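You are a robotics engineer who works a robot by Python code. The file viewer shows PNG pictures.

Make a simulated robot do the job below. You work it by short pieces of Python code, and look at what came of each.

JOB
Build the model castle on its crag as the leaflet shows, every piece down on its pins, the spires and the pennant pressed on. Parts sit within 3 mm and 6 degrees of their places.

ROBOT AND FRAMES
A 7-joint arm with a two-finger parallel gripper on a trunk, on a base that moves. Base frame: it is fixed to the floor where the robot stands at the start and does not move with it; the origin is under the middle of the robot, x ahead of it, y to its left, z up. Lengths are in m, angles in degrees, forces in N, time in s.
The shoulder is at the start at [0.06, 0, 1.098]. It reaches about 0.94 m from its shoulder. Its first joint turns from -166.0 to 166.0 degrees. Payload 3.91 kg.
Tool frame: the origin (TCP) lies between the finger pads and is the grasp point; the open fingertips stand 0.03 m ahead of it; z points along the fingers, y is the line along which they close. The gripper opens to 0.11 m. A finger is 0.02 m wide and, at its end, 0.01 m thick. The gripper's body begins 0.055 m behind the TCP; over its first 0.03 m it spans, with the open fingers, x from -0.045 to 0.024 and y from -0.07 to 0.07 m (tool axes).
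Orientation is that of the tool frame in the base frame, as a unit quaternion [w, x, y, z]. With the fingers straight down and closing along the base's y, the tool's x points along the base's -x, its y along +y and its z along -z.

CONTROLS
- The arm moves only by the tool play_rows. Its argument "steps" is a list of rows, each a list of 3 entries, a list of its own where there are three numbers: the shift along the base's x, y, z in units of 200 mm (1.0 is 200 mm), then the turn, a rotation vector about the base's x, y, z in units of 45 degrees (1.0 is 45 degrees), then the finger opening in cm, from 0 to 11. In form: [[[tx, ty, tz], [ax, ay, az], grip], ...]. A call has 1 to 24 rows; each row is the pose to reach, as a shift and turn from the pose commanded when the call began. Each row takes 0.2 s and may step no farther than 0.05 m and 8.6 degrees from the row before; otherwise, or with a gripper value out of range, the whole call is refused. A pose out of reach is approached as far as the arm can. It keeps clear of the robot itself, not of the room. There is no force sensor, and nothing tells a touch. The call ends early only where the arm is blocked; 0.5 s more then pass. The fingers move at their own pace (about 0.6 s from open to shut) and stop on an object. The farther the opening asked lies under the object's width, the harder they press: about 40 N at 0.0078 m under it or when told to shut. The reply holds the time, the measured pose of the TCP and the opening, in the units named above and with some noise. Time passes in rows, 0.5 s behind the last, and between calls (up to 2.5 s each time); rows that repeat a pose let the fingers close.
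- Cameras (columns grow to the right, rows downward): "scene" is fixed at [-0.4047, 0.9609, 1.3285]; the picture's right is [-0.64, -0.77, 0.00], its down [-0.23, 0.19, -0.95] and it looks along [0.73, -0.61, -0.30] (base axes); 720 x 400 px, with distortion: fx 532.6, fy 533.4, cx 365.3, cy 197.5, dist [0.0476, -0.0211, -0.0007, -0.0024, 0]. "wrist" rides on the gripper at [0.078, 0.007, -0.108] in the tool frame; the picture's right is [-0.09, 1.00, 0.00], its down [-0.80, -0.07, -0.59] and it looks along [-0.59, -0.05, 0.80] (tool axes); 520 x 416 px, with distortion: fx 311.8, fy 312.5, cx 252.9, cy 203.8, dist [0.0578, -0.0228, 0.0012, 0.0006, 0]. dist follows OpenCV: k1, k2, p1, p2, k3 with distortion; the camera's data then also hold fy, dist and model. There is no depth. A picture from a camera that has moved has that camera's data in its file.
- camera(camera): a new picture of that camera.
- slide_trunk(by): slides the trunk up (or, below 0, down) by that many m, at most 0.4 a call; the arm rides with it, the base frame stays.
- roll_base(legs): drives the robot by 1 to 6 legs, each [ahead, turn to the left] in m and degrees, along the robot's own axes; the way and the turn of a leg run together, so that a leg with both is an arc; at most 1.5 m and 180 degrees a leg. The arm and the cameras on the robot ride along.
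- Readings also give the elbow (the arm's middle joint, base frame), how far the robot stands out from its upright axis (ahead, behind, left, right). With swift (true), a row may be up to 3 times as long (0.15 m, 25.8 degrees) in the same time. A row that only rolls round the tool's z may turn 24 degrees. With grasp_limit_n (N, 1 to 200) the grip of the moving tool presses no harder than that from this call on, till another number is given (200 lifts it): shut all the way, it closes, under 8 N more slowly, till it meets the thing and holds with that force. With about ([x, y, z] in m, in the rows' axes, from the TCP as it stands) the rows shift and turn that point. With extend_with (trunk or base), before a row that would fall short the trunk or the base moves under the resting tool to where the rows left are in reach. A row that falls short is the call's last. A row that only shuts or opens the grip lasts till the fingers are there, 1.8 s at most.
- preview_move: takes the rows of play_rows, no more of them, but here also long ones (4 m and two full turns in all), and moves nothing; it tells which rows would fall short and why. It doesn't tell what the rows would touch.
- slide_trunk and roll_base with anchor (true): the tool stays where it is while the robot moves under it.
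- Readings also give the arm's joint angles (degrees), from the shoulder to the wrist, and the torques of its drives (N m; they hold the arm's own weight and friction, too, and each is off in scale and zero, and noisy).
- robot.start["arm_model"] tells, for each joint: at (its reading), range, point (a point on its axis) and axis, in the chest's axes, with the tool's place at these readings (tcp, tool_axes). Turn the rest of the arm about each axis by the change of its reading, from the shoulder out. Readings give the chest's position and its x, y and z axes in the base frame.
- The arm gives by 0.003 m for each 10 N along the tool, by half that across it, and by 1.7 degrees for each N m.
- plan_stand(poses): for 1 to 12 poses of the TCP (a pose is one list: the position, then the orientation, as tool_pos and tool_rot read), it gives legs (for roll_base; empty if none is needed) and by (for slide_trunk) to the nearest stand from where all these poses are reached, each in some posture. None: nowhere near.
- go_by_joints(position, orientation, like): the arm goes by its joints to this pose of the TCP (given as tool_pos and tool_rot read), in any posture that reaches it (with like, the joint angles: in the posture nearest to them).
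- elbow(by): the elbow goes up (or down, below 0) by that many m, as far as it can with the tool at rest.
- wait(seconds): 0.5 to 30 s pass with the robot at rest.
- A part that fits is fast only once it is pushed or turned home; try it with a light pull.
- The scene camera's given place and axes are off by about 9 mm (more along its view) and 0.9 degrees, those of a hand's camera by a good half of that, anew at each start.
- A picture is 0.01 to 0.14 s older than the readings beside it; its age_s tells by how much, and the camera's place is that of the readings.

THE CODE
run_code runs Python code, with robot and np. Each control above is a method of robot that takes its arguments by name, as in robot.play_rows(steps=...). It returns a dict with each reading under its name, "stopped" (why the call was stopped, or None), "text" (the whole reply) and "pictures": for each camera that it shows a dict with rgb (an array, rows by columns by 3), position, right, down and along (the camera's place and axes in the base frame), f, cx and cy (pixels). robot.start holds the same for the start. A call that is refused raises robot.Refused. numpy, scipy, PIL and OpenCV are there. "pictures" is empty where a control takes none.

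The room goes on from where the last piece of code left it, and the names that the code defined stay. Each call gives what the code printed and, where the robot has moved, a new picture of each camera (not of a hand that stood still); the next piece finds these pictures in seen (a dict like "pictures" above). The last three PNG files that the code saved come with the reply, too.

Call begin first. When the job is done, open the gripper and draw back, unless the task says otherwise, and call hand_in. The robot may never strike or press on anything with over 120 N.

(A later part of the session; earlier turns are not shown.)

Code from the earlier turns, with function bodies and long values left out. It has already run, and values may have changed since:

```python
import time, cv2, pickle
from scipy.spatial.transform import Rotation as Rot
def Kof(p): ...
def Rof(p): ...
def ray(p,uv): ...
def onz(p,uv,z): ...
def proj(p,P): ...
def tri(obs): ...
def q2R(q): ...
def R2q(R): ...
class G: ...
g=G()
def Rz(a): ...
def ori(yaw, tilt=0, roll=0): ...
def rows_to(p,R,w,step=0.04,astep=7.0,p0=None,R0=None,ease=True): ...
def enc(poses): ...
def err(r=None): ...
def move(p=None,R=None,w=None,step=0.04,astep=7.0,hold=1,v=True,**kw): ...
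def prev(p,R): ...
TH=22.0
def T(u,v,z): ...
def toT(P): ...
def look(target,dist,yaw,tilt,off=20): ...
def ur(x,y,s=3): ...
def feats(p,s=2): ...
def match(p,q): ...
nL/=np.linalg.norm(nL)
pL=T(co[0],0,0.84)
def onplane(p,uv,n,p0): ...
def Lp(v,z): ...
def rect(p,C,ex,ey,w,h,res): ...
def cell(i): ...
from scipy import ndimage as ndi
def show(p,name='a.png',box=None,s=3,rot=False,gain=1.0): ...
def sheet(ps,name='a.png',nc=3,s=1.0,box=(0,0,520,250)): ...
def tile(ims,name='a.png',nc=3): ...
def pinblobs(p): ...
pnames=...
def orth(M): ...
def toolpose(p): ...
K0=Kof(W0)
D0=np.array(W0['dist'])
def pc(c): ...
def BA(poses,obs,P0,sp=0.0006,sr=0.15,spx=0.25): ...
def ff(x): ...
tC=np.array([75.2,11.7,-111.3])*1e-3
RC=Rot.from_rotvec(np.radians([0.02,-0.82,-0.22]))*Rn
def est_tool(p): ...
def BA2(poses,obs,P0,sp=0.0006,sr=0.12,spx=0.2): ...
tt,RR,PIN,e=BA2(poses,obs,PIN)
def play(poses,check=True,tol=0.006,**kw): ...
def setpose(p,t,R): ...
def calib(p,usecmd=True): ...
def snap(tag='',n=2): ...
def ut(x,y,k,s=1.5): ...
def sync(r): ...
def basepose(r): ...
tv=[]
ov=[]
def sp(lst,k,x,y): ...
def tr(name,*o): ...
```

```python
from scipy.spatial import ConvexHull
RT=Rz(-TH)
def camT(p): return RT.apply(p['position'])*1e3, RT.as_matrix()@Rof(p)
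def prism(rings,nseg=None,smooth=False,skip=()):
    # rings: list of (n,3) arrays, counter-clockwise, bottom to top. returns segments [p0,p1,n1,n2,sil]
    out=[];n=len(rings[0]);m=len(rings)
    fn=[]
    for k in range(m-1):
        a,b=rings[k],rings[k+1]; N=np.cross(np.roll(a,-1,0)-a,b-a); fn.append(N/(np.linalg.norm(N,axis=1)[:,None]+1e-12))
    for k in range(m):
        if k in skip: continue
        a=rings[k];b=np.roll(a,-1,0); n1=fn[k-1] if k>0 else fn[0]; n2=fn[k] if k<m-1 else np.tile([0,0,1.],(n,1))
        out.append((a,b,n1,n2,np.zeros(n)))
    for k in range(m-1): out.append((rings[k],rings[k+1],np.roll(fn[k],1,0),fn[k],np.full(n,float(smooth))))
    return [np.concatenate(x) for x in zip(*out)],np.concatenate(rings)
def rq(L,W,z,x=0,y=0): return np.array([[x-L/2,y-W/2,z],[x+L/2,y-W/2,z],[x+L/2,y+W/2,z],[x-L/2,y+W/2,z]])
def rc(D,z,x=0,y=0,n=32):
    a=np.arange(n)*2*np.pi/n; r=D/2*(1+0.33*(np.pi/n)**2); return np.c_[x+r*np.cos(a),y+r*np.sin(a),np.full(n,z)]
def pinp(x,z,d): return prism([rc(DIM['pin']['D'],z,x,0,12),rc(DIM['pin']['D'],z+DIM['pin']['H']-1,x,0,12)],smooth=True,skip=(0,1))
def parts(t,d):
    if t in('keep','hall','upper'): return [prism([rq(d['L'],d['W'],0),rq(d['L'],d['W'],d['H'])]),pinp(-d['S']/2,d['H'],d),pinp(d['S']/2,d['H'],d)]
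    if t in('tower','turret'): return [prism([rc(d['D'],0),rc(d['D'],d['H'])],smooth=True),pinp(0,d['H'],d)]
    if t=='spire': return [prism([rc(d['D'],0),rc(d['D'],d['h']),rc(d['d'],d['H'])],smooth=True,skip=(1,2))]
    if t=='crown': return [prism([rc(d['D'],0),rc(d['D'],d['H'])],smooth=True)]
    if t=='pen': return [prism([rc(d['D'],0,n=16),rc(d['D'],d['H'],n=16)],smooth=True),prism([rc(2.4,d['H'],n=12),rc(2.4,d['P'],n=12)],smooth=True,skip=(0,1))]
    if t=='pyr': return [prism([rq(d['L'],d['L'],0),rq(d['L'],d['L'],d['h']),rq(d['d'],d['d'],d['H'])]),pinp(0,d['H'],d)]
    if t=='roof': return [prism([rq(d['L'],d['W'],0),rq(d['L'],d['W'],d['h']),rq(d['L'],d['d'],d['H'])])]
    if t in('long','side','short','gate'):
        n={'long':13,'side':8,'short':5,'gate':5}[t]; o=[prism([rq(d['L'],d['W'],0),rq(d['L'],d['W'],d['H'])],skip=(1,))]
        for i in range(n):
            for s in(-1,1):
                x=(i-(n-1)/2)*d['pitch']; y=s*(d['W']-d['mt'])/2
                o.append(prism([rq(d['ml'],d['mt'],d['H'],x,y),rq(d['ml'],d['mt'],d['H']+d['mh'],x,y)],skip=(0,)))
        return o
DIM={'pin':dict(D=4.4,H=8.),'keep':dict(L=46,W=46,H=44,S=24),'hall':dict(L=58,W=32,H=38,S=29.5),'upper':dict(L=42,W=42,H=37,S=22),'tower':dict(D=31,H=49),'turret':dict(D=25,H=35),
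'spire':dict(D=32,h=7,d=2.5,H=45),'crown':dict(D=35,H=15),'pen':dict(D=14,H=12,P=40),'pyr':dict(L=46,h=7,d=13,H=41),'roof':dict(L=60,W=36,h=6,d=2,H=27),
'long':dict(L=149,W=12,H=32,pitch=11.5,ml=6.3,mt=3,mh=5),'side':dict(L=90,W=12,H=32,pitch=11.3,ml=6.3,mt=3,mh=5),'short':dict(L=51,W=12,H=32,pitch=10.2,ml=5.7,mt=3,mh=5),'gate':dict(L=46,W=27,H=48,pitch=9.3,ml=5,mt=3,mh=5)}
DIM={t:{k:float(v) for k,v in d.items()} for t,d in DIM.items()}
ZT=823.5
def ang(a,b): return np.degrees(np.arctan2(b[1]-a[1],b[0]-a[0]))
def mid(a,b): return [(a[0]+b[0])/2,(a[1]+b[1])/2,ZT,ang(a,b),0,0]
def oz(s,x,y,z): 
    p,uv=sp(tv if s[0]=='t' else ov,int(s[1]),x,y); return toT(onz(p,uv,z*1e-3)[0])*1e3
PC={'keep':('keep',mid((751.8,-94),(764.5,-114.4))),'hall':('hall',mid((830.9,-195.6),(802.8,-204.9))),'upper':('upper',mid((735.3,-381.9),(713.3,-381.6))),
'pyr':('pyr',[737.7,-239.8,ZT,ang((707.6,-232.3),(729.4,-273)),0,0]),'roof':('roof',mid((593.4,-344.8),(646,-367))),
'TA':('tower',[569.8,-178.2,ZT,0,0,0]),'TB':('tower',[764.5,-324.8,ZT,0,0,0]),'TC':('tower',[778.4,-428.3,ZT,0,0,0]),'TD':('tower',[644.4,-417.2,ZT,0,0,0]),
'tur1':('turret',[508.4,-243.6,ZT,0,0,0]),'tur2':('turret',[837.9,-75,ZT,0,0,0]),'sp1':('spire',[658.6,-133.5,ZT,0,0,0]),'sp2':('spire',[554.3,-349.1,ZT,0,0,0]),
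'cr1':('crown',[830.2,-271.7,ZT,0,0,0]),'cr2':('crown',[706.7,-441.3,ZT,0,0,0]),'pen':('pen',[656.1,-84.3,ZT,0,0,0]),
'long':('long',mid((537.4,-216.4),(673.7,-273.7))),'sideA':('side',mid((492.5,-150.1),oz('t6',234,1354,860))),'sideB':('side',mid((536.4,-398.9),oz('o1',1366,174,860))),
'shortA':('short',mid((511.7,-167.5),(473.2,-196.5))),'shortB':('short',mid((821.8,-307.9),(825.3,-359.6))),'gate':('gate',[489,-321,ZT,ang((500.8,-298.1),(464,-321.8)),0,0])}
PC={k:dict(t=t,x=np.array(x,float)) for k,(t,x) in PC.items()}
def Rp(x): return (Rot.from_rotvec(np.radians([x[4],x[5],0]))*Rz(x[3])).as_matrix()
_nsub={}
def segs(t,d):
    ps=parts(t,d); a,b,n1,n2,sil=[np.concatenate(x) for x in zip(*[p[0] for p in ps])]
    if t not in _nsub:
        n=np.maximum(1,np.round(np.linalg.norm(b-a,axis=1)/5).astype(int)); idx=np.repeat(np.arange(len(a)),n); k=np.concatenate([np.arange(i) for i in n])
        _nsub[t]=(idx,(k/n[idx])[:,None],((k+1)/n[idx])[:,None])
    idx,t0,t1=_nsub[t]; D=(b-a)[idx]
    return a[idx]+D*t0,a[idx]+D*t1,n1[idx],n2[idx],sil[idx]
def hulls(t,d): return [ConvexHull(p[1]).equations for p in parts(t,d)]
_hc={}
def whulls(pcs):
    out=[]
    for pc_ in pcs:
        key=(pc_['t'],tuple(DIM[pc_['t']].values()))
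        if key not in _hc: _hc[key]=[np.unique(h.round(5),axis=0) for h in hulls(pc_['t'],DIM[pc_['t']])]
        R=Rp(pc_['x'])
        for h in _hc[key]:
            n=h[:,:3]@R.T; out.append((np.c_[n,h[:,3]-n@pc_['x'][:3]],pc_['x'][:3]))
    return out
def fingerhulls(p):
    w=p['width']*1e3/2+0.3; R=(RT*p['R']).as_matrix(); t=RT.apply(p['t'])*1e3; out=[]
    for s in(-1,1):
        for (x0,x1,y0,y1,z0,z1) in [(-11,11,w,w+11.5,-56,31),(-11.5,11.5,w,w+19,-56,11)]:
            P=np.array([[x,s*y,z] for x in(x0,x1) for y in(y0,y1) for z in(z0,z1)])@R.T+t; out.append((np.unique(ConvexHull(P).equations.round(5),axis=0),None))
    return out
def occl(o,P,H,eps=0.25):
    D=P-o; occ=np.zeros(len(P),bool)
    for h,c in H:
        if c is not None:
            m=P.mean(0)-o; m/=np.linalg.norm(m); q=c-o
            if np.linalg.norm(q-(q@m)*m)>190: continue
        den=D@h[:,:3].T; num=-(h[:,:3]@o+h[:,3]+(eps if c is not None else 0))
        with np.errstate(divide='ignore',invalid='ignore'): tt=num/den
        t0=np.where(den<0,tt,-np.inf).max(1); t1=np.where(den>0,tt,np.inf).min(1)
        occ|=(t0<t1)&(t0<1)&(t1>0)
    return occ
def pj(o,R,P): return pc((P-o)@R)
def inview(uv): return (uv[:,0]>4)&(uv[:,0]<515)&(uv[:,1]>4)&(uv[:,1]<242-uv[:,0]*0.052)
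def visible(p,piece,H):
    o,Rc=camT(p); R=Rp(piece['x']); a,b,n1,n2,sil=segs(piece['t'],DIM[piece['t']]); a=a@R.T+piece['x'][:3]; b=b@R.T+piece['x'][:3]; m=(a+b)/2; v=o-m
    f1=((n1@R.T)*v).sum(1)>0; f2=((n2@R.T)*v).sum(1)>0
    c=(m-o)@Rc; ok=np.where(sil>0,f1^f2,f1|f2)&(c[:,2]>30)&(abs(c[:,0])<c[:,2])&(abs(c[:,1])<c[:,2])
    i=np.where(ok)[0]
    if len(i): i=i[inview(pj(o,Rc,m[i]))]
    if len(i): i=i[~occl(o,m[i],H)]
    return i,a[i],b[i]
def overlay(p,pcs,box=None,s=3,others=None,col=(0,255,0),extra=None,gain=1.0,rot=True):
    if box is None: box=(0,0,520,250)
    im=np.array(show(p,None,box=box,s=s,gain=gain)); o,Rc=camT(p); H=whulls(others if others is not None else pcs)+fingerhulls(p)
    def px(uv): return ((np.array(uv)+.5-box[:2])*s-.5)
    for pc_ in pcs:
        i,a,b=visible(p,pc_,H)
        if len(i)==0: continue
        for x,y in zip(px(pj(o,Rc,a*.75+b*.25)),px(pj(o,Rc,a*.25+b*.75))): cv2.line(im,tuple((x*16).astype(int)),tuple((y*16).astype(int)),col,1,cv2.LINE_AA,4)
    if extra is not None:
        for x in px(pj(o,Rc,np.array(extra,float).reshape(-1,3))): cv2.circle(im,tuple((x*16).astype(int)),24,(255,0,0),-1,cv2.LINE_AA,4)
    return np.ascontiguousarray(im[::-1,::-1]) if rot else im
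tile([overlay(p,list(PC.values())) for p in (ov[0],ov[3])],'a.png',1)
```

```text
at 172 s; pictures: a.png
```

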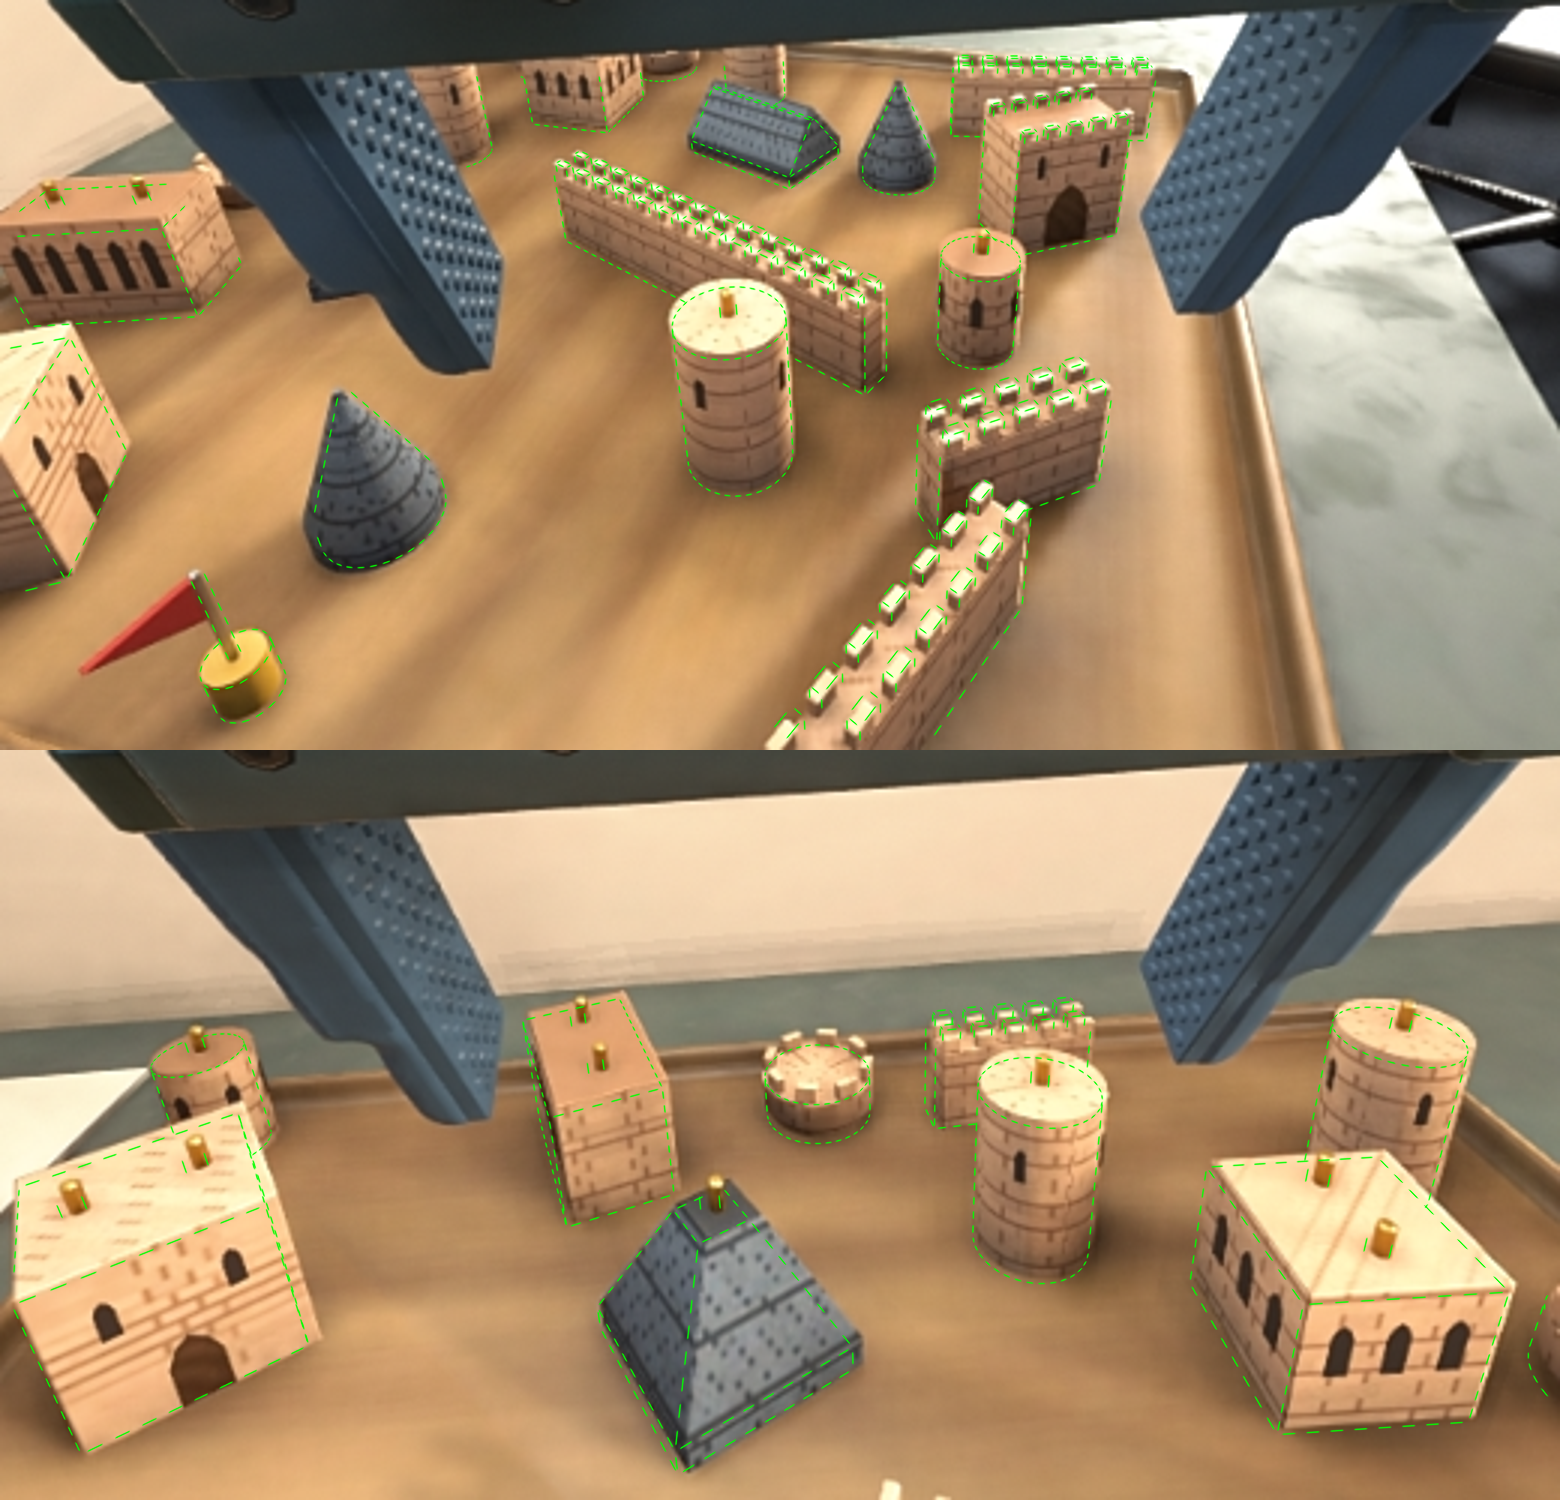

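```python
def search(p,o,Rc,a,b,r):
    if 'fl' not in p: p['fl']=np.log(p['rgb'].astype(np.float32)+40)*100
    A=pj(o,Rc,a);B=pj(o,Rc,b); t=B-A; L=np.linalg.norm(t,axis=1); t/=L[:,None]+1e-9; n=np.c_[-t[:,1],t[:,0]]
    ds=np.arange(-r-0.75,r+0.76,0.25); ts=np.linspace(.15,.85,5)
    P=A[:,None,None]+(B-A)[:,None,None]*ts[None,:,None,None]+n[:,None,None]*ds[None,None,:,None]
    mu=P[...,0].reshape(len(A),-1).astype(np.float32); mv=P[...,1].reshape(len(A),-1).astype(np.float32)
    pr=cv2.remap(p['fl'],mu,mv,cv2.INTER_CUBIC).reshape(len(A),5,len(ds),3).mean(1)
    gr=(pr[:,4:]-pr[:,:-4]); gm=gr.mean(2,keepdims=True); G=np.sqrt(gm[...,0]**2+3*((gr-gm)**2).sum(2)); dd=ds[2:-2]
    pk=(G[:,1:-1]>=G[:,2:])&(G[:,1:-1]>G[:,:-2]); sc=np.where(pk,G[:,1:-1]*np.exp(-0.5*(dd[1:-1]/(0.8*r))**2),0); k=sc.argmax(1)+1; i=np.arange(len(A))
    y0,y1,y2=G[i,k-1],G[i,k],G[i,k+1]; off=dd[k]+0.25*np.clip(0.5*(y0-y2)/(y0-2*y1+y2-1e-9),-.5,.5)
    w=np.where(sc.max(1)>0,np.clip((y1-2.5)/10,0,1),0)*np.sqrt(np.clip(L/6,0,1))
    return (A+B)/2+n*off[:,None],n,w,off
def movecam(p,d):
    # d: shift (mm) and turn (deg) of the tool, table axes
    setpose(p,p['t']+RT.inv().apply(d[:3])*1e-3,Rot.from_rotvec(np.radians(RT.inv().apply(d[3:])))*p['R'])
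def fit(views,pcs,free=(0,1,3),fdims=(),fcam=False,rs=(3,2,1.5,1.2),others=None,sig=0.35,v=True,pri=None,sp=0.45,sr=0.09,sharez=False):
    pcs=list(pcs); others=pcs if others is None else others
    fdims=list(fdims); x0=[q['x'].copy() for q in pcs]; d0={k:DIM[k[0]][k[1]] for k in fdims}
    fr=[[i for i in free if not(i==3 and q['t'] in('tower','turret','spire','crown','pen'))] if not q.get('fixed') else [] for q in pcs]
    po=np.cumsum([0]+[len(f) for f in fr]); do=po[-1]; co_=do+len(fdims); N=co_+6*len(views)*fcam+sharez
    pri=np.array([5,5,5,5,2,2.]) if pri is None else np.array(pri,float)
    dc=np.zeros((len(views),6))
    for r in rs:
        H0=whulls(others); Js=[];Es=[];Ws=[];tags=[]
        base={};dd={}
        for t in set(q['t'] for q in pcs):
            s_=segs(t,DIM[t]); base[t]=(s_[0]+s_[1])/2
            for j,(tt_,k) in enumerate(fdims):
                if tt_==t or tt_=='pin':
                    DIM[tt_][k]+=0.1; s_=segs(t,DIM[t]); DIM[tt_][k]-=0.1; dd[t,j]=((s_[0]+s_[1])/2-base[t])/0.1
        for vi,p in enumerate(views):
            o,Rc=camT(p); H=H0+fingerhulls(p); tcp=RT.apply(p['t'])*1e3
            for qi,q in enumerate(pcs):
                i,a,b=visible(p,q,H)
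                if len(i)==0: continue
                tg,n,w,off=search(p,o,Rc,a,b,r); m=(a+b)/2; u0=pj(o,Rc,m)
                Gd=np.stack([((pj(o,Rc,m+e*0.1)-u0)*n).sum(1)/0.1 for e in np.eye(3)],1)
                J=np.zeros((len(i),N)); rot=np.cross(m-q['x'][:3],Gd)*np.pi/180; full=np.c_[Gd,rot[:,2],rot[:,0],rot[:,1]]
                J[:,po[qi]:po[qi+1]]=full[:,fr[qi]]
                R=Rp(q['x'])
                for j in range(len(fdims)):
                    if (q['t'],j) in dd: J[:,do+j]=((dd[q['t'],j][i]@R.T)*Gd).sum(1)
                if fcam: J[:,co_+6*vi:co_+6*vi+6]=-np.c_[Gd,np.cross(m-tcp,Gd)*np.pi/180]
                if sharez: J[:,-1]=Gd[:,2]
                Js.append(J);Es.append(((tg-u0)*n).sum(1));Ws.append(w);tags.append(np.full(len(i),qi))
        J=np.vstack(Js);E=np.concatenate(Es);W=np.concatenate(Ws);tags=np.concatenate(tags)
        pw=np.zeros(N);pv=np.zeros(N)
        for qi,q in enumerate(pcs): pw[po[qi]:po[qi+1]]=1/pri[fr[qi]]**2; pv[po[qi]:po[qi+1]]=(x0[qi]-q['x'])[fr[qi]]
        for j,k in enumerate(fdims): pw[do+j]=1/2.**2; pv[do+j]=d0[k]-DIM[k[0]][k[1]]
        if fcam: pw[co_:co_+6*len(views)]=np.tile([1/sp**2]*3+[1/sr**2]*3,len(views)); pv[co_:co_+6*len(views)]=-dc.ravel()
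        if sharez: pw[-1]=0.1
        dx=np.zeros(N); c=max(0.35,r*0.3)
        for it in range(8):
            e=E-J@dx; ww=W**2/(1+(e/c)**2)/(sig*2)**2
            A=J.T@(J*ww[:,None])+np.diag(pw); dx=np.linalg.solve(A,J.T@(ww*E)+pw*pv)
        for qi,q in enumerate(pcs):
            q['x'][fr[qi]]+=dx[po[qi]:po[qi+1]]
            if sharez: q['x'][2]+=dx[-1]
        for j,k in enumerate(fdims): DIM[k[0]][k[1]]+=dx[do+j]
        if fcam:
            for vi,p in enumerate(views): d=dx[co_+6*vi:co_+6*vi+6]; dc[vi]+=d; movecam(p,d)
    e=E-J@dx; sd=np.sqrt(np.diag(np.linalg.inv(A)))
    for qi,q in enumerate(pcs):
        k=(tags==qi)&(W>0.3); q['q']=(int(k.sum()),round(float(np.mean(abs(e[k])<0.5)),2) if k.any() else 0); q['sd']=sd[po[qi]:po[qi+1]]
        if v and not q.get('fixed'): print(q['t'],q['x'].round(2),'sd',q['sd'].round(2),'n,inl',q['q'])
    return dc
for t,k,dv in [('keep','H',2),('hall','H',1.5),('tower','H',1),('tower','D',1),('turret','H',1),('turret','D',1),('pyr','L',1),('pyr','H',1),('spire','D',1)]: DIM[t][k]+=dv
PC['sp1']['x'][:2]+=[1,0]
fd=[(t,k) for t in DIM for k in DIM[t] if (t,k) not in[('pin','H'),('pen','P')]]
t0=time.time(); dc=fit(tv+ov,PC.values(),fdims=fd,fcam=True,rs=(3,3,2.5,2,1.5,1.2,1.2),sharez=True); print(time.time()-t0)
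for t in DIM: print(t,{k:round(v,2) for k,v in DIM[t].items()})
print(dc.round(2).std(0))
tile([overlay(p,list(PC.values())) for p in (ov[1],ov[4])],'a.png',1)
```

```text
keep [ 758.07 -104.65  824.39  -56.79    0.      0.  ] sd [0.22 0.2  0.13] n,inl (503, 0.87)
hall [ 816.94 -201.11  824.39 -161.56    0.      0.  ] sd [0.26 0.17 0.14] n,inl (595, 0.83)
upper [ 724.27 -382.04  824.39  179.06    0.      0.  ] sd [0.19 0.16 0.15] n,inl (517, 0.85)
pyr [ 737.84 -240.38  824.39  -60.29    0.      0.  ] sd [0.19 0.14 0.13] n,inl (742, 0.82)
roof [ 619.9  -355.84  824.39  -19.9     0.      0.  ] sd [0.16 0.15 0.15] n,inl (548, 0.67)
tower [ 569.91 -178.56  824.39    0.      0.      0.  ] sd [0.16 0.18] n,inl (265, 0.86)
tower [ 765.04 -324.62  824.39    0.      0.      0.  ] sd [0.21 0.15] n,inl (554, 0.89)
tower [ 778.71 -428.64  824.39    0.      0.      0.  ] sd [0.23 0.19] n,inl (359, 0.92)
tower [ 644.33 -417.92  824.39    0.      0.      0.  ] sd [0.16 0.17] n,inl (322, 0.92)
turret [ 507.98 -244.17  824.39    0.      0.      0.  ] sd [0.17 0.19] n,inl (229, 0.89)
turret [837.62 -75.46 824.39   0.     0.     0.  ] sd [0.32 0.27] n,inl (254, 0.85)
spire [ 658.34 -131.62  824.39    0.      0.      0.  ] sd [0.19 0.21] n,inl (149, 0.95)
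spire [ 554.98 -348.55  824.39    0.      0.      0.  ] sd [0.16 0.19] n,inl (168, 0.93)
crown [ 830.97 -270.82  824.39    0.      0.      0.  ] sd [0.31 0.19] n,inl (251, 0.58)
crown [ 706.06 -441.84  824.39    0.      0.      0.  ] sd [0.22 0.2 ] n,inl (219, 0.6)
pen [655.82 -83.71 824.39   0.     0.     0.  ] sd [0.21 0.22] n,inl (136, 0.85)
long [ 605.83 -245.93  824.39  -23.05    0.      0.  ] sd [0.14 0.14 0.08] n,inl (1077, 0.75)
side [ 510.85 -110.74  824.39   65.52    0.      0.  ] sd [0.17 0.21 0.13] n,inl (304, 0.81)
side [ 494.11 -407.2   824.39 -169.98    0.      0.  ] sd [0.16 0.19 0.15] n,inl (481, 0.81)
short [ 492.18 -182.39  824.39 -142.03    0.      0.  ] sd [0.17 0.19 0.26] n,inl (261, 0.81)
short [ 821.68 -333.89  824.39  -83.85    0.      0.  ] sd [0.25 0.17 0.23] n,inl (587, 0.83)
gate [ 489.17 -320.99  824.39 -147.63    0.      0.  ] sd [0.15 0.17 0.17] n,inl (499, 0.74)
7.412870407104492
pin {'D': np.float64(3.63), 'H': 8.0}
keep {'L': np.float64(48.17), 'W': np.float64(48.13), 'H': np.float64(45.31), 'S': np.float64(24.07)}
hall {'L': np.float64(57.68), 'W': np.float64(31.79), 'H': np.float64(39.59), 'S': np.float64(29.89)}
upper {'L': np.float64(42.11), 'W': np.float64(41.91), 'H': np.float64(37.19), 'S': np.float64(21.91)}
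tower {'D': np.float64(32.11), 'H': np.float64(49.65)}
turret {'D': np.float64(27.12), 'H': np.float64(35.67)}
spire {'D': np.float64(33.76), 'h': np.float64(7.59), 'd': np.float64(2.43), 'H': np.float64(44.94)}
crown {'D': np.float64(37.08), 'H': np.float64(13.18)}
pen {'D': np.float64(13.15), 'H': np.float64(11.64), 'P': 40.0}
pyr {'L': np.float64(47.39), 'h': np.float64(6.6), 'd': np.float64(14.74), 'H': np.float64(40.75)}
roof {'L': np.float64(61.99), 'W': np.float64(37.88), 'h': np.float64(4.33), 'd': np.float64(0.05), 'H': np.float64(27.51)}
long {'L': np.float64(149.1), 'W': np.float64(11.82), 'H': np.float64(30.11), 'pitch': np.float64(10.99), 'ml': np.float64(5.02), 'mt': np.float64(2.16), 'mh': np.float64(3.11)}
side {'L': np.float64(88.92), 'W': np.float64(12.02), 'H': np.float64(30.12), 'pitch': np.float64(11.79), 'ml': np.float64(6.37), 'mt': np.float64(2.9), 'mh': np.float64(3.12)}
short {'L': np.float64(49.66), 'W': np.float64(12.03), 'H': np.float64(30.2), 'pitch': np.float64(11.0), 'ml': np.float64(5.89), 'mt': np.float64(2.96), 'mh': np.float64(3.2)}
gate {'L': np.float64(45.81), 'W': np.float64(28.04), 'H': np.float64(47.58), 'pitch': np.float64(10.1), 'ml': np.float64(5.31), 'mt': np.float64(3.05), 'mh': np.float64(4.58)}
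[0.2958 0.3644 0.407  0.066  0.0397 0.029 ]
at 172 s; pictures: a.png
```

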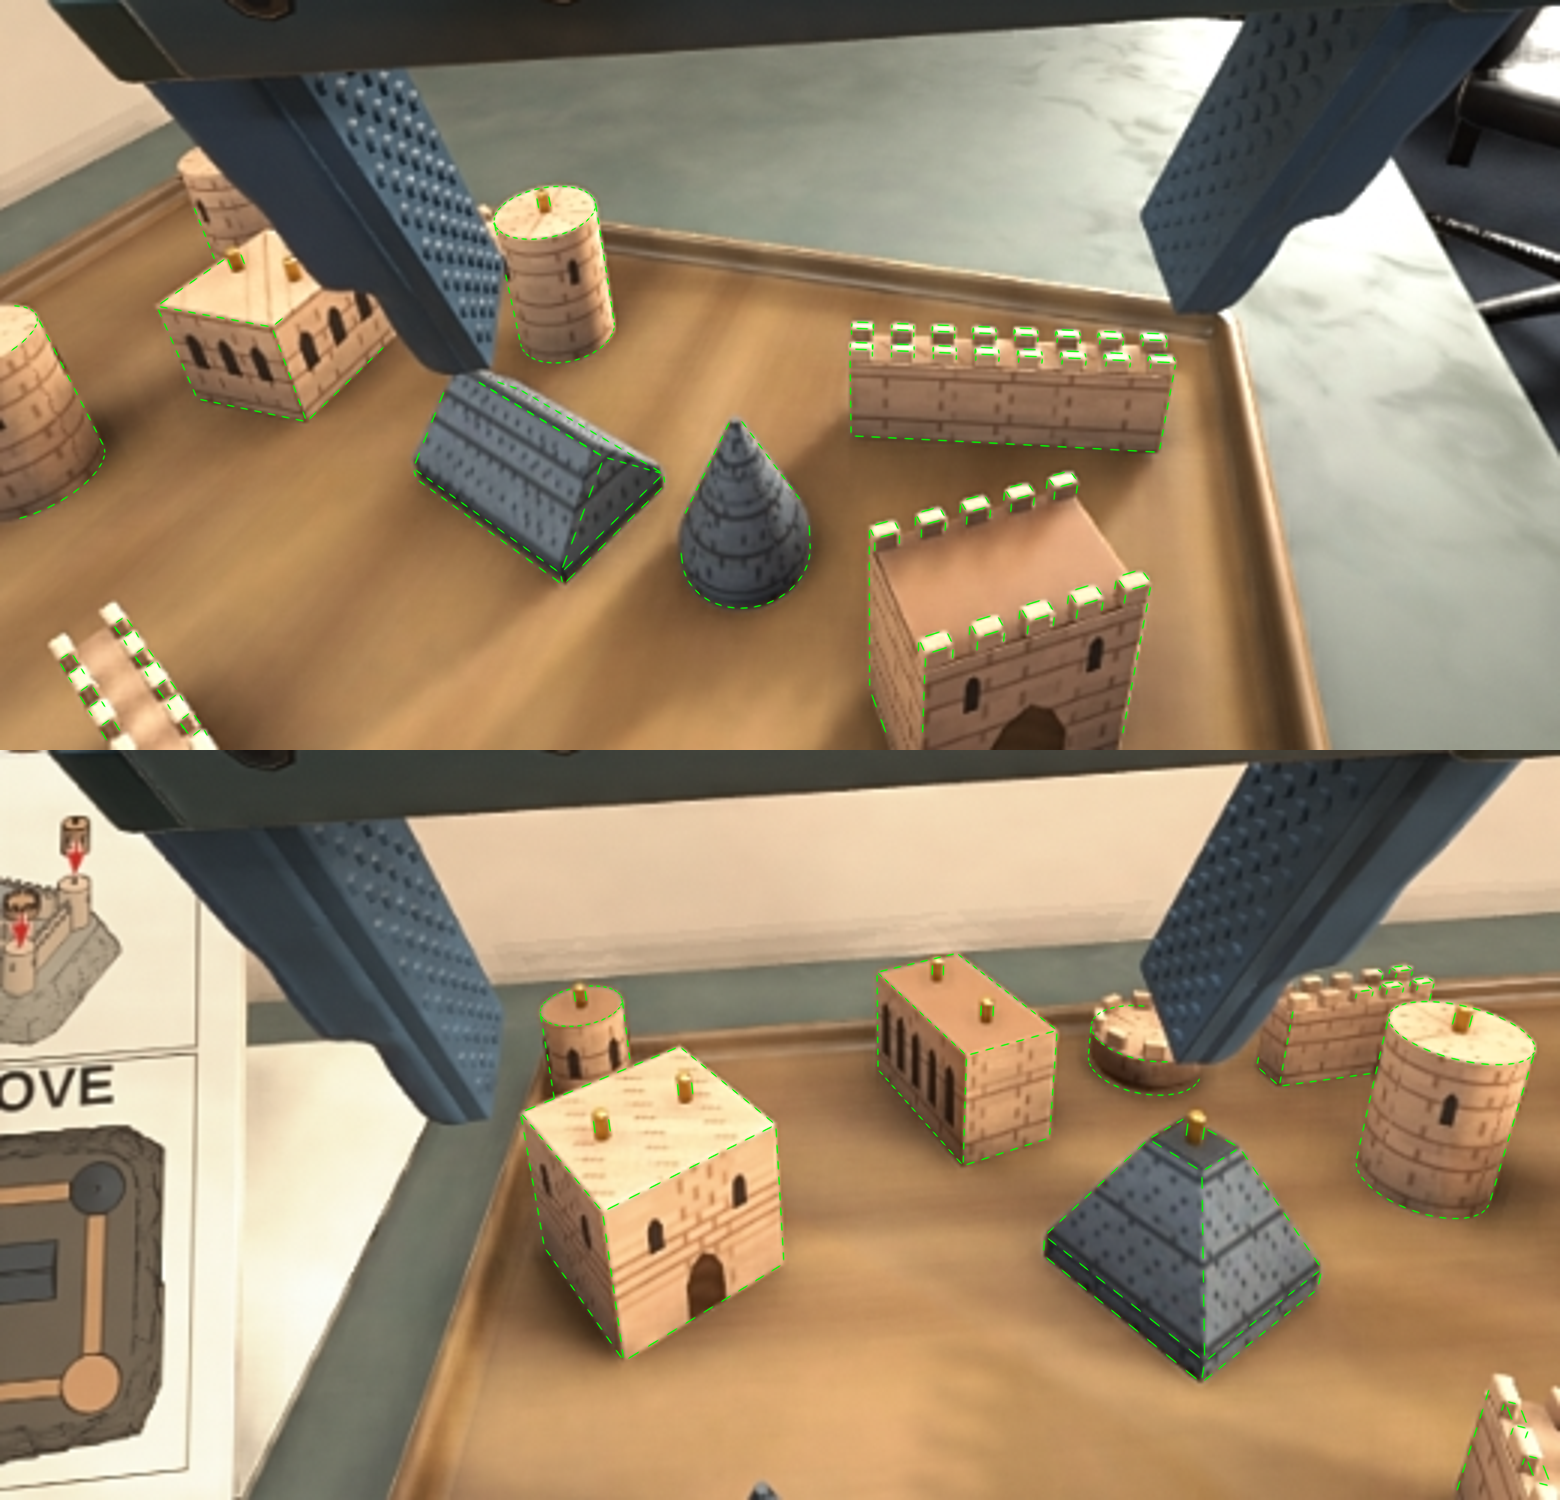

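```python
import inspect
_parts=parts
def parts(t,d):
    if t=='cpin': return [pinp(0,0,d)]
    if t=='long':
        o=[prism([rq(d['L'],d['W'],0),rq(d['L'],d['W'],d['H'])],skip=(1,))]
        for i in range(14):
            for s in(-1,1):
                x=(i-6.5)*d['pitch']; y=s*(d['W']-d['mt'])/2
                o.append(prism([rq(d['ml'],d['mt'],d['H'],x,y),rq(d['ml'],d['mt'],d['H']+d['mh'],x,y)],skip=(0,)))
        return o
    return _parts(t,d)
DIM['cpin']={}; _nsub.pop('long'); DIM['long'].update(ml=6.,mt=3.,pitch=11.)
fit(tv+ov,[PC['long']],fdims=[('long',k) for k in DIM['long']],others=list(PC.values())); print(DIM['long'])
move(T(0.55,-0.25,1.08),ori(TH,0)); print(g.last['elbow'])
r=robot.elbow(by=0.2); g.last=r; print(r['text'],err())
```

```text
long [ 605.85 -245.78  824.39  -23.16    0.      0.  ] sd [0.04 0.04 0.05] n,inl (1258, 0.79)
{'L': np.float64(148.94658619599022), 'W': np.float64(12.161509273045692), 'H': np.float64(30.151609922858906), 'pitch': np.float64(10.988217755792938), 'ml': np.float64(5.853523048369383), 'mt': np.float64(2.975227149520891), 'mh': np.float64(3.151648768574305)}
at [ 0.6023 -0.0224  1.0808] err mm/deg [-1.3   3.36  0.8 ] [-0.25  0.07  0.15] w 0.1096 J [70.3, 25.5, 69.8, 114.3, -28.1, 59.7, 12.4]
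[0.3313, -0.1877, 1.4385]
time_s: 175.8
tool_pos: [0.6023, -0.0222, 1.0807]
tool_rot: [0.0, -0.193, 0.981, -0.001]
width: 0.1096
joint angles: [40.7, 13.4, 30.5, 114.4, -8.5, 54.2, -6.4]
joint torques: [0.56, -12.04, 1.2, -7.1, -0.09, 0.05, 0.1]
elbow: [0.3068, -0.099, 1.4612]
out of reach, approached as far as the arm can: row 1
trunk travel left (down, up): [-0.543, 0.067]
robot x, y, heading: [0.129, -0.1061, 22.0]
stands out: [0.516, 0.251, 0.258, 0.258]
chest position: [0.1302, -0.1025, 1.0978]
chest axes: [[0.9283, 0.3718, -0.0001], [-0.3718, 0.9283, -0.0004], [-0.0001, 0.0004, 1.0]] (array([-1.3028,  3.5623,  0.7   ]), array([-0.1125, -0.0219,  0.2602]))
at 176 s; pictures: scene, wrist
```

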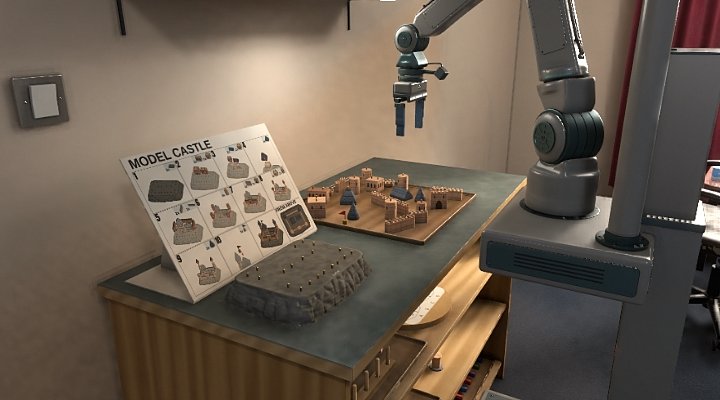

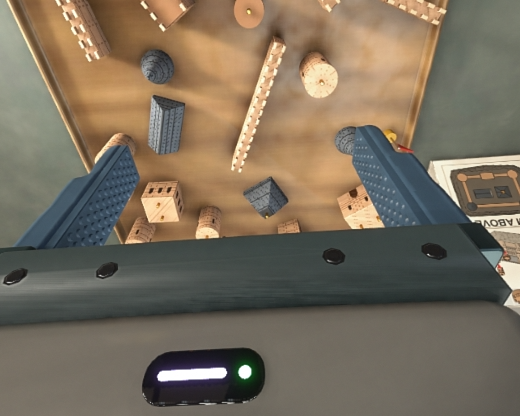

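```python
move(T(0.52,0.0,1.06),v=False)
cv=[]
for u,v,dy,tl,ds in [(0.55,0.24,0,0,0.29),(0.56,0.24,0,25,0.22),(0.53,0.20,0,10,0.2),(0.55,0.28,0,10,0.2),(0.56,0.26,80,20,0.22),(0.56,0.20,90,0,0.24),(0.56,0.24,150,0,0.26),(0.56,0.24,60,-10,0.27),(0.56,0.2,-60,0,0.24)]:
    p,R=look(T(u,v,0.866),ds,TH+dy,tl,off=20)
    try:
        if abs(np.degrees((R*g.R.inv()).magnitude()))>100: move(R=ori(TH+dy/2+30),v=False)
        move(p,R,hold=3); cv.append(snap('crag'))
    except RuntimeError as ex: print(u,v,ex)
PINT=toT(PIN)*1e3
def pinobs(p,PT,tol=3.0,H=None):
    o,Rc=camT(p); uv=pj(o,Rc,PT); ok=inview(uv)&(((PT-o)@Rc)[:,2]>30)
    Hh=fingerhulls(p)+(H or [])
    for dx,dy,dz in [(0,0,0),(4,0,-4),(-4,0,-4),(0,4,-4),(0,-4,-4),(4,0,4),(-4,0,4),(0,4,4),(0,-4,4)]: ok&=~occl(o,PT+[dx,dy,dz+0.3],Hh)
    a=p['rgb'].astype(float); s=(0.5*(a[...,0]+a[...,1])-a[...,2])/(a[...,0]*.5+a[...,1]*.5+15); s=ndi.gaussian_filter(s,0.8)
    out=[]; yy,xx=np.mgrid[:416,:520]
    for j in np.where(ok)[0]:
        A,B=pj(o,Rc,PT[j]+np.array([[0,0,-3.5],[0,0,3.5]])); rad=2.2*312/np.linalg.norm(PT[j]-o); c=uv[j].copy()
        x0,y0=int(c[0]),int(c[1]); sl=(slice(max(0,y0-22),y0+23),slice(max(0,x0-22),x0+23)); X=np.stack([xx[sl],yy[sl]],-1).astype(float)
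        for it,mg in enumerate((tol,tol,1.8,1.8)):
            q=X-(c-uv[j]); t=np.clip(((q-A)@(B-A))/((B-A)@(B-A)+1e-9),0,1); dist=np.linalg.norm(q-A-t[...,None]*(B-A),axis=-1)
            ins=dist<rad+mg; ring=(dist>rad+mg)&(dist<rad+mg+2); bg=np.median(s[sl][ring]); w=np.clip((s[sl]-bg-0.04)/0.2,0,1)*ins
            if w.sum()<4: break
            c=(X*w[...,None]).sum((0,1))/w.sum()
        else:
            if c[1]>rad+5: out.append((j,*c))
    return np.array(out).reshape(-1,3)
ob=np.vstack([np.c_[np.full(len(o_),k),o_] for k,o_ in enumerate([pinobs(p,PINT,5) for p in cv])]); print(len(ob))
tt2,RR2,PIN2,e=BA2([(p['t'],p['R']) for p in cv],ob,PIN,sp=0.00045,sr=0.09); print(e.std(0))
print(((toT(PIN2)-toT(PIN))*1e3).round(2).T)
print('t-true',((np.array([p['t'] for p in cv])-tt2)*1e3).round(2).T); print('cmd-true',((np.array([p['cmd_p'] for p in cv])-tt2)*1e3).round(2).T)
print('rot cmd-true',np.array([np.degrees((p['cmd_R']*RR2[i].inv()).as_rotvec()) for i,p in enumerate(cv)]).round(2).T)
show(cv[1],rot=True)
```

```text
at [0.4029 0.415  1.0302] err mm/deg [-0.12  0.87 -0.31] [-0.11 -0.02  0.26] w 0.1096 J [-20.2, 35.9, 35.2, 92.7, -23.2, 59.1, 62.1]
at [0.3964 0.4131 0.9573] err mm/deg [0.83 1.98 0.65] [-0.11  0.28  0.07] w 0.1096 J [-40.3, 33.6, 15.5, 110.1, -56.0, 34.2, 98.7]
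at [0.4147 0.3786 0.9469] err mm/deg [-0.3   2.77  0.51] [-0.01 -0.28 -0.13] w 0.1096 J [-23.9, 35.5, 26.8, 108.4, -38.4, 38.0, 75.7]
at [0.4039 0.4586 0.9452] err mm/deg [ 0.32  1.11 -1.19] [-0.01 -0.28 -0.13] w 0.1096 J [-30.9, 43.6, 26.3, 92.8, -37.1, 46.0, 75.6]
at [0.4357 0.4244 0.9597] err mm/deg [ 0.55  2.59 -0.02] [ 0.   -0.18  0.25] w 0.1096 J [2.6, 49.9, 57.1, 103.5, -48.4, 36.4, -5.8]
at [0.452  0.3961 0.9852] err mm/deg [-0.32  2.05  1.67] [ 0.1  -0.06  0.02] w 0.1096 J [-2.7, 49.2, 56.1, 94.3, -45.5, 61.9, -17.8]
at [0.4406 0.4401 1.0035] err mm/deg [-0.51  2.38  1.18] [ 0.11 -0.01 -0.02] w 0.1096 J [-4.7, 57.6, 66.6, 85.2, -54.1, 73.1, -72.7]
at [0.4372 0.4455 1.0106] err mm/deg [-0.6   3.1  -1.39] [ 0.14 -0.3   0.05] w 0.1096 J [-17.2, 52.7, 48.8, 74.7, -38.5, 79.6, 7.4]
at [0.4361 0.394  0.9837] err mm/deg [-0.67  1.78  0.17] [ 0.   -0.    0.08] w 0.1096 J [-23.6, 36.5, 23.3, 96.3, -17.7, 50.9, 113.8]
132
[0.1102 0.157 ]
[[ 0.4   0.43  0.38  0.32  0.31  0.26  0.14  0.06  0.38  0.1   0.41  0.33  0.28  0.26  0.28  0.46  0.3   0.31  0.49  0.62]
 [-0.16 -0.06 -0.15 -0.2  -0.22 -0.16 -0.13 -0.06 -0.13 -0.21 -0.18 -0.26 -0.31 -0.3  -0.33 -0.21 -0.37 -0.43 -0.1  -0.1 ]
 [-0.13 -0.14 -0.12 -0.09  0.02 -0.2  -0.24 -0.22 -0.12 -0.17 -0.14 -0.03 -0.03 -0.03 -0.03 -0.12 -0.05 -0.07 -0.12 -0.1 ]]
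t-true [[ 0.77 -0.18 -0.36  0.32 -0.34  0.39 -0.3  -0.12 -0.01]
 [ 0.17 -0.42 -0.68 -0.11  0.05  0.2   0.32  0.36 -0.02]
 [ 0.02  0.85 -0.43 -0.56 -0.61  1.08  0.56  0.   -0.5 ]]
cmd-true [[ 0.36 -0.86 -0.46 -0.34 -1.14  0.54 -0.09 -0.09 -0.08]
 [ 0.19 -0.58 -1.68  0.3  -0.74 -0.42 -0.31 -0.87  0.21]
 [ 0.2   0.86 -0.39  0.64 -0.33  0.34  0.17  0.85 -0.44]]
rot cmd-true [[ 0.14  0.19 -0.07  0.31  0.04  0.03 -0.05 -0.04  0.04]
 [-0.01 -0.51  0.13  0.16  0.23  0.11  0.14  0.23  0.24]
 [-0.21 -0.12  0.02  0.02 -0.28  0.   -0.04  0.02 -0.11]]
at 199 s; pictures: scene, wrist, a.png
```

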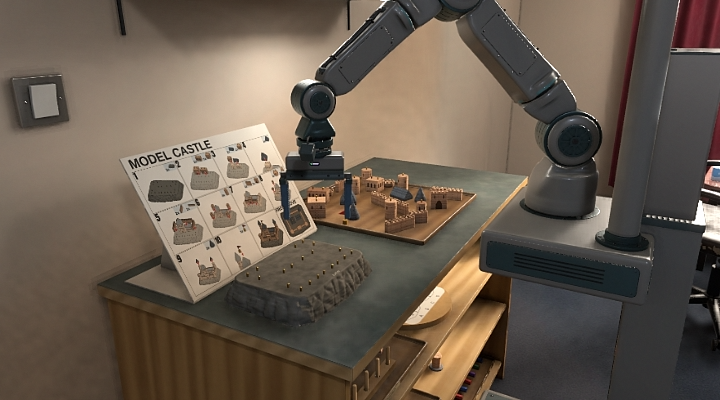

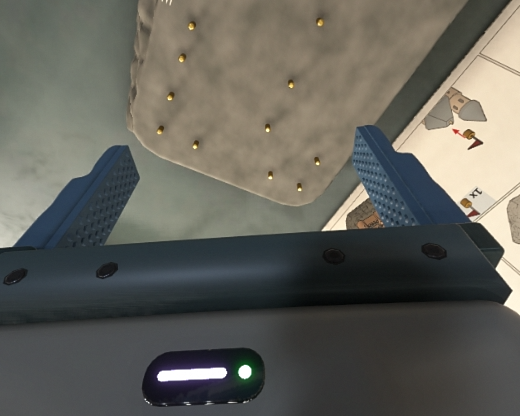

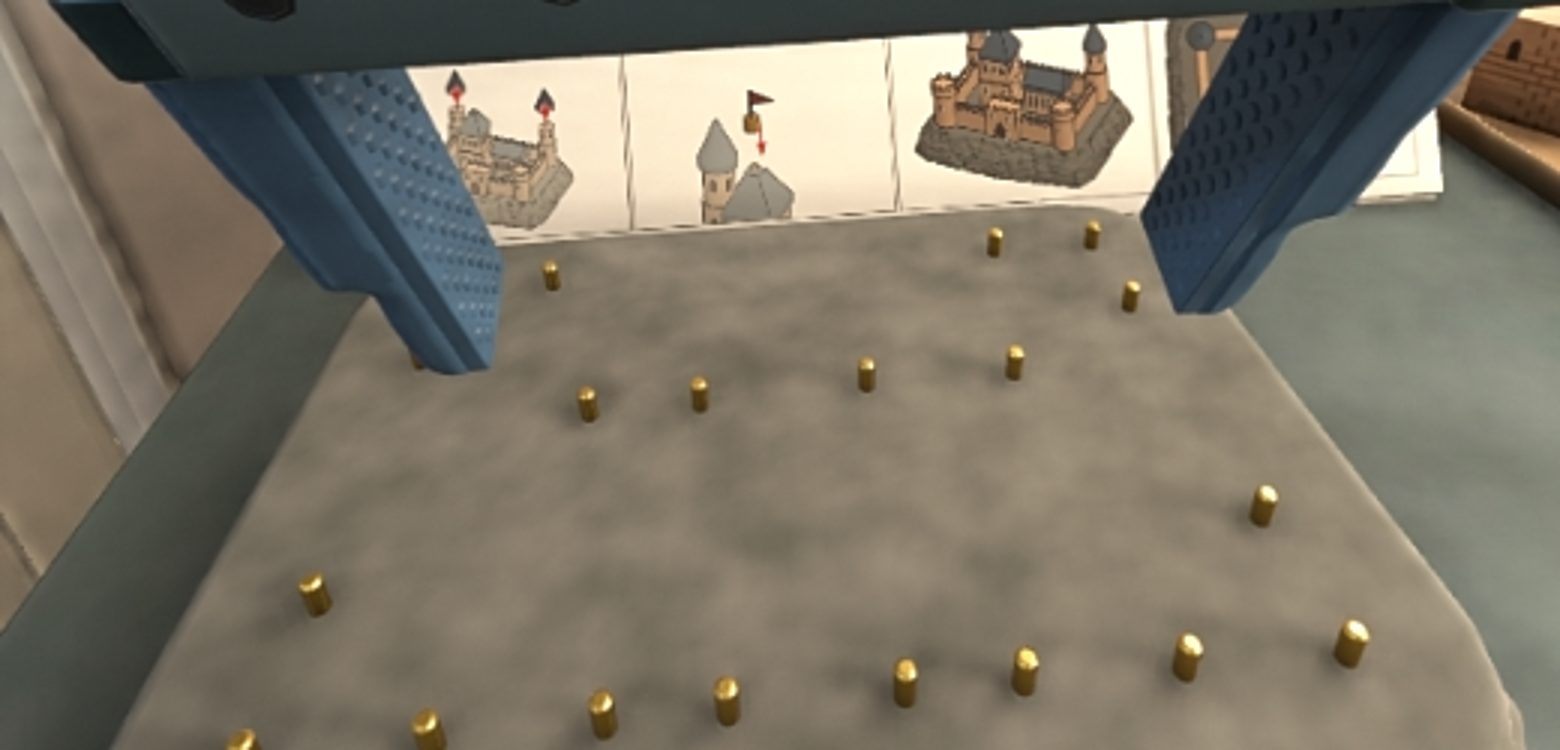

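```python
PM=(toT(PIN)*1e3*0.4+toT(PIN2)*1e3*0.6); ix={n:i for i,n in enumerate(pnames)}
C0=PM[[ix[k] for k in('TFL','TFR','TBL','TBR')]].mean(0)
fr_=PM[:8]; bk=PM[[ix[k] for k in('TBL','WB1','WB2','TBR')]]
yaws=[-np.degrees(np.polyfit(fr_[:,1],fr_[:,0],1)[0]),-np.degrees(np.polyfit(bk[:,1],bk[:,0],1)[0])]+[np.degrees(np.polyfit(PM[[ix[k] for k in ks],0],PM[[ix[k] for k in ks],1],1)[0]) for ks in(('TFL','WL1','WL2','TBL'),('TFR','WR1','WR2','TBR'))]
print(C0,yaws); CY=np.mean(yaws)
Lc=Rz(-CY).apply(PM-C0); print({n:tuple(Lc[i,:2].round(2).tolist()) for n,i in ix.items()})
for p,t,R in zip(cv,tt2,RR2): setpose(p,t,R)
p=cv[1]; o,Rc=camT(p)
tile([overlay(p,[],box=(int(x)-12,int(y)-12,int(x)+12,int(y)+12),s=12,extra=[toT(PIN2[j])*1e3+[dx,dy,dz] for dx,dy,dz in[(-2,0,-4),(0,2,-4),(0,-2,-4),(0,2,3),(0,-2,3),(1.2,0,4)]]) for j,(x,y) in zip(range(2,7),pj(o,Rc,toT(PIN2)[2:7]*1e3))],'a.png',5)
# leaflet edge and finger outline
print('leaflet BR',toT(onplane(cv[1],ur(1441,195),nL,pL)[0]),toT(onplane(cv[1],ur(1438,115),nL,pL)[0]))
q=calib(g.log[0]); print('leaflet TR',toT(onplane(q,(131.7,217.3),nL,pL)[0]))
X,e=tri([(cv[1],ur(1441,195)),sp(tv,5,956,908)]); print(toT(X),e)
def intool(uv,x):
    d=RC.apply(np.c_[cv2.undistortPoints(np.array(uv,float).reshape(-1,1,2),K0,D0).reshape(-1,2),np.ones(len(uv))]); return (tC+d*((x*1e-3-tC[0])/d[:,0])[:,None])*1e3
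print(intool([((x-768)/2.4+99.5,(y-768)/2.4+89.5) for x,y in[(1053,915),(1023,957),(985,1115),(1158,900),(1175,947),(1192,1110)]],10).round(1))
print(intool([(20,247),(250,233),(470,223),(497,233),(503,255)],24).round(1))
```

```text
[564.9887 240.6216 868.802 ] [np.float64(0.11590831241502463), np.float64(0.0924525147294759), np.float64(0.0645983735810925), np.float64(0.12297183905153915)]
{'TFL': (-61.8, 91.67), 'WFL1': (-61.78, 63.26), 'WFL2': (-61.75, 35.27), 'G1': (-61.7, 14.82), 'G2': (-61.69, -15.1), 'WFR1': (-61.67, -35.52), 'WFR2': (-61.72, -63.37), 'TFR': (-61.78, -91.66), 'WL1': (-33.41, 91.73), 'WR1': (-33.37, -91.66), 'K1': (10.09, 46.81), 'K2': (10.1, 20.86), 'H1': (12.08, -19.0), 'H2': (12.04, -54.81), 'WR2': (33.38, -91.59), 'WB1': (61.85, 63.24), 'WB2': (61.84, -63.3), 'TBR': (61.78, -91.63), 'WL2': (33.42, 91.64), 'TBL': (61.81, 91.62)}
leaflet BR [ 0.6979 -0.0145  0.826 ] [ 0.7134 -0.0164  0.8521]
leaflet TR [ 0.8529 -0.0184  1.0863]
[ 0.7036 -0.0181  0.8234] [np.float64(1.329221606631916), np.float64(1.3464073590489)]
[[ 10.   -9.5  15.7]
 [ 10.  -13.4   1. ]
 [ 10.  -13.6 -39. ]
 [ 10.   10.5  18.6]
 [ 10.   13.    0.6]
 [ 10.   13.4 -40.5]]
[[ 24.  -50.3 -55. ]
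 [ 24.    6.7 -55.5]
 [ 24.   56.7 -56.5]
 [ 24.   60.3 -60.1]
 [ 24.   57.8 -66.3]]
at 199 s; pictures: a.png
```

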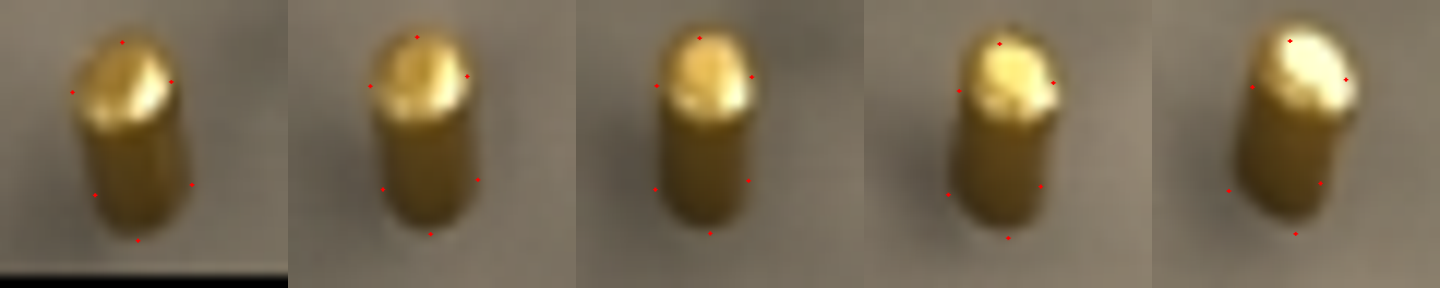

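```python
Z0=865.1; ZT=824.2
PINT=PM.copy()
def CT(a,b,h=0): return np.r_[(C0+Rz(CY).apply([a,b,0]))[:2],Z0+h]
ideal={'TFL':(-61.79,91.65),'WFL1':(-61.75,63.3),'WFL2':(-61.75,35.4),'G1':(-61.75,15),'G2':(-61.75,-15),'WFR1':(-61.75,-35.4),'WFR2':(-61.75,-63.3),'TFR':(-61.79,-91.65),'WL1':(-33.4,91.65),'WR1':(-33.4,-91.65),'K1':(10.08,46.85),'K2':(10.08,20.85),'H1':(12.06,-18.95),'H2':(12.06,-54.85),'WR2':(33.4,-91.65),'WB1':(61.8,63.3),'WB2':(61.8,-63.3),'TBR':(61.79,-91.65),'WL2':(33.4,91.65),'TBL':(61.79,91.65)}
PINT=np.array([CT(*ideal[n],3.7) for n in pnames])
DIM['pin']['D']=4.0
for t in DIM:
    if 'H' in DIM[t] and t!='pin': DIM[t]['H']+=0.2
for q in PC.values(): q['x'][2]=ZT; q['where']='tray'
def boxpts(x0,x1,y0,y1,z0,z1,d=2.5):
    xs,ys,zs=[np.linspace(a,b,int(abs(b-a)/d)+2) for a,b in((x0,x1),(y0,y1),(z0,z1))]
    G_=np.stack(np.meshgrid(xs,ys,zs,indexing='ij'),-1); m=np.ones(G_.shape[:3],bool); m[1:-1,1:-1,1:-1]=False; return G_[m]
GB={'body':boxpts(-45,24,-70,70,-85,-55,3),'upper':boxpts(-48,48,-70,70,-190,-85,6),'cam':boxpts(45,105,-20,44,-150,-92,4)}
def gpts(w):
    d=dict(GB); d['fing']=np.vstack([boxpts(-10.3,10.3,s*w/2,s*(w/2+10.7),4,30,1.5) for s in(-1,1)]+[boxpts(-10.3,10.3,s*w/2,s*(w/2+14.5),-55,4,2) for s in(-1,1)]); return d
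LH=np.unique(ConvexHull(np.array([[706+0.5955*(z-840)+du,v,z] for z in(815,1090) for v in(-20,400) for du in(-2,8)]+[[900,v,815] for v in(-20,400)])).equations.round(5),axis=0)
rim=[np.unique(ConvexHull(boxpts(*b,500)).equations.round(5),axis=0) for b in[(420,870,-58,-48,815,831),(420,870,-484,-474,815,831),(420,430,-484,-48,815,831),(862,872,-484,-48,815,831)]]
def TO(yaw,tilt=0): return ori(TH+yaw,tilt)
def clearance(tcp,R,w,skip=(),top=4,lim=25):
    Rm=(RT*R).as_matrix(); res=[]; gp={k:P@Rm.T+tcp for k,P in gpts(w).items()}
    obs_=[(k,[h for h,c in whulls([q])],q['x'][:3]) for k,q in PC.items() if k not in skip]+[('leaflet',[LH],None),('rim',rim,None)]
    for k,hs,c in obs_:
        if c is not None and np.linalg.norm(c[:2]-tcp[:2])>230: continue
        for gk,P in gp.items():
            if c is not None: 
                P=P[(np.linalg.norm(P[:,:2]-c[:2],axis=1)<110)&(P[:,2]<c[2]+90)]
                if not len(P): continue
            d=min((P@h[:,:3].T+h[:,3]).max(1).min() for h in hs)
            if d<lim: res.append((round(float(d),1),gk,k))
    return sorted(res)[:top]
def tcp_for(tip,R): return np.array(tip,float)-(RT*R).apply([0,0,30.])
def B(Pmm): return RT.inv().apply(np.array(Pmm,float))*1e-3
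def curT(): return RT.apply(g.p)*1e3
x=PC['keep']['x']
for dy in (0,90,180,270):
    R=TO(x[3]+dy); print(round(x[3]+dy,1),clearance(tcp_for([x[0],x[1],ZT+26],R),R,60,skip=['keep']))
x=PC['hall']['x']
for dy,w in ((0,44),(90,70),(180,44),(270,70)):
    R=TO(x[3]+dy); print('hall',round(x[3]+dy,1),clearance(tcp_for([x[0],x[1],ZT+22],R),R,w,skip=['hall']))
```

```text
-56.8 [(6.2, 'upper', 'leaflet'), (16.0, 'cam', 'leaflet'), (19.2, 'fing', 'rim')]
33.2 [(2.9, 'body', 'leaflet'), (10.6, 'upper', 'leaflet'), (19.2, 'fing', 'rim')]
123.2 [(6.2, 'upper', 'leaflet'), (8.7, 'body', 'leaflet'), (19.2, 'fing', 'rim')]
213.2 [(10.4, 'cam', 'leaflet'), (10.6, 'upper', 'leaflet'), (16.5, 'body', 'leaflet'), (19.2, 'fing', 'rim')]
hall -161.6 [(19.3, 'fing', 'cr1'), (24.9, 'fing', 'rim')]
hall -71.6 [(15.2, 'fing', 'rim'), (22.5, 'fing', 'pyr')]
hall 18.4 [(19.3, 'fing', 'cr1'), (24.9, 'fing', 'rim')]
hall 108.4 [(15.2, 'fing', 'rim'), (22.5, 'fing', 'pyr')]
at 199 s; pictures: none, as the robot has not moved
```

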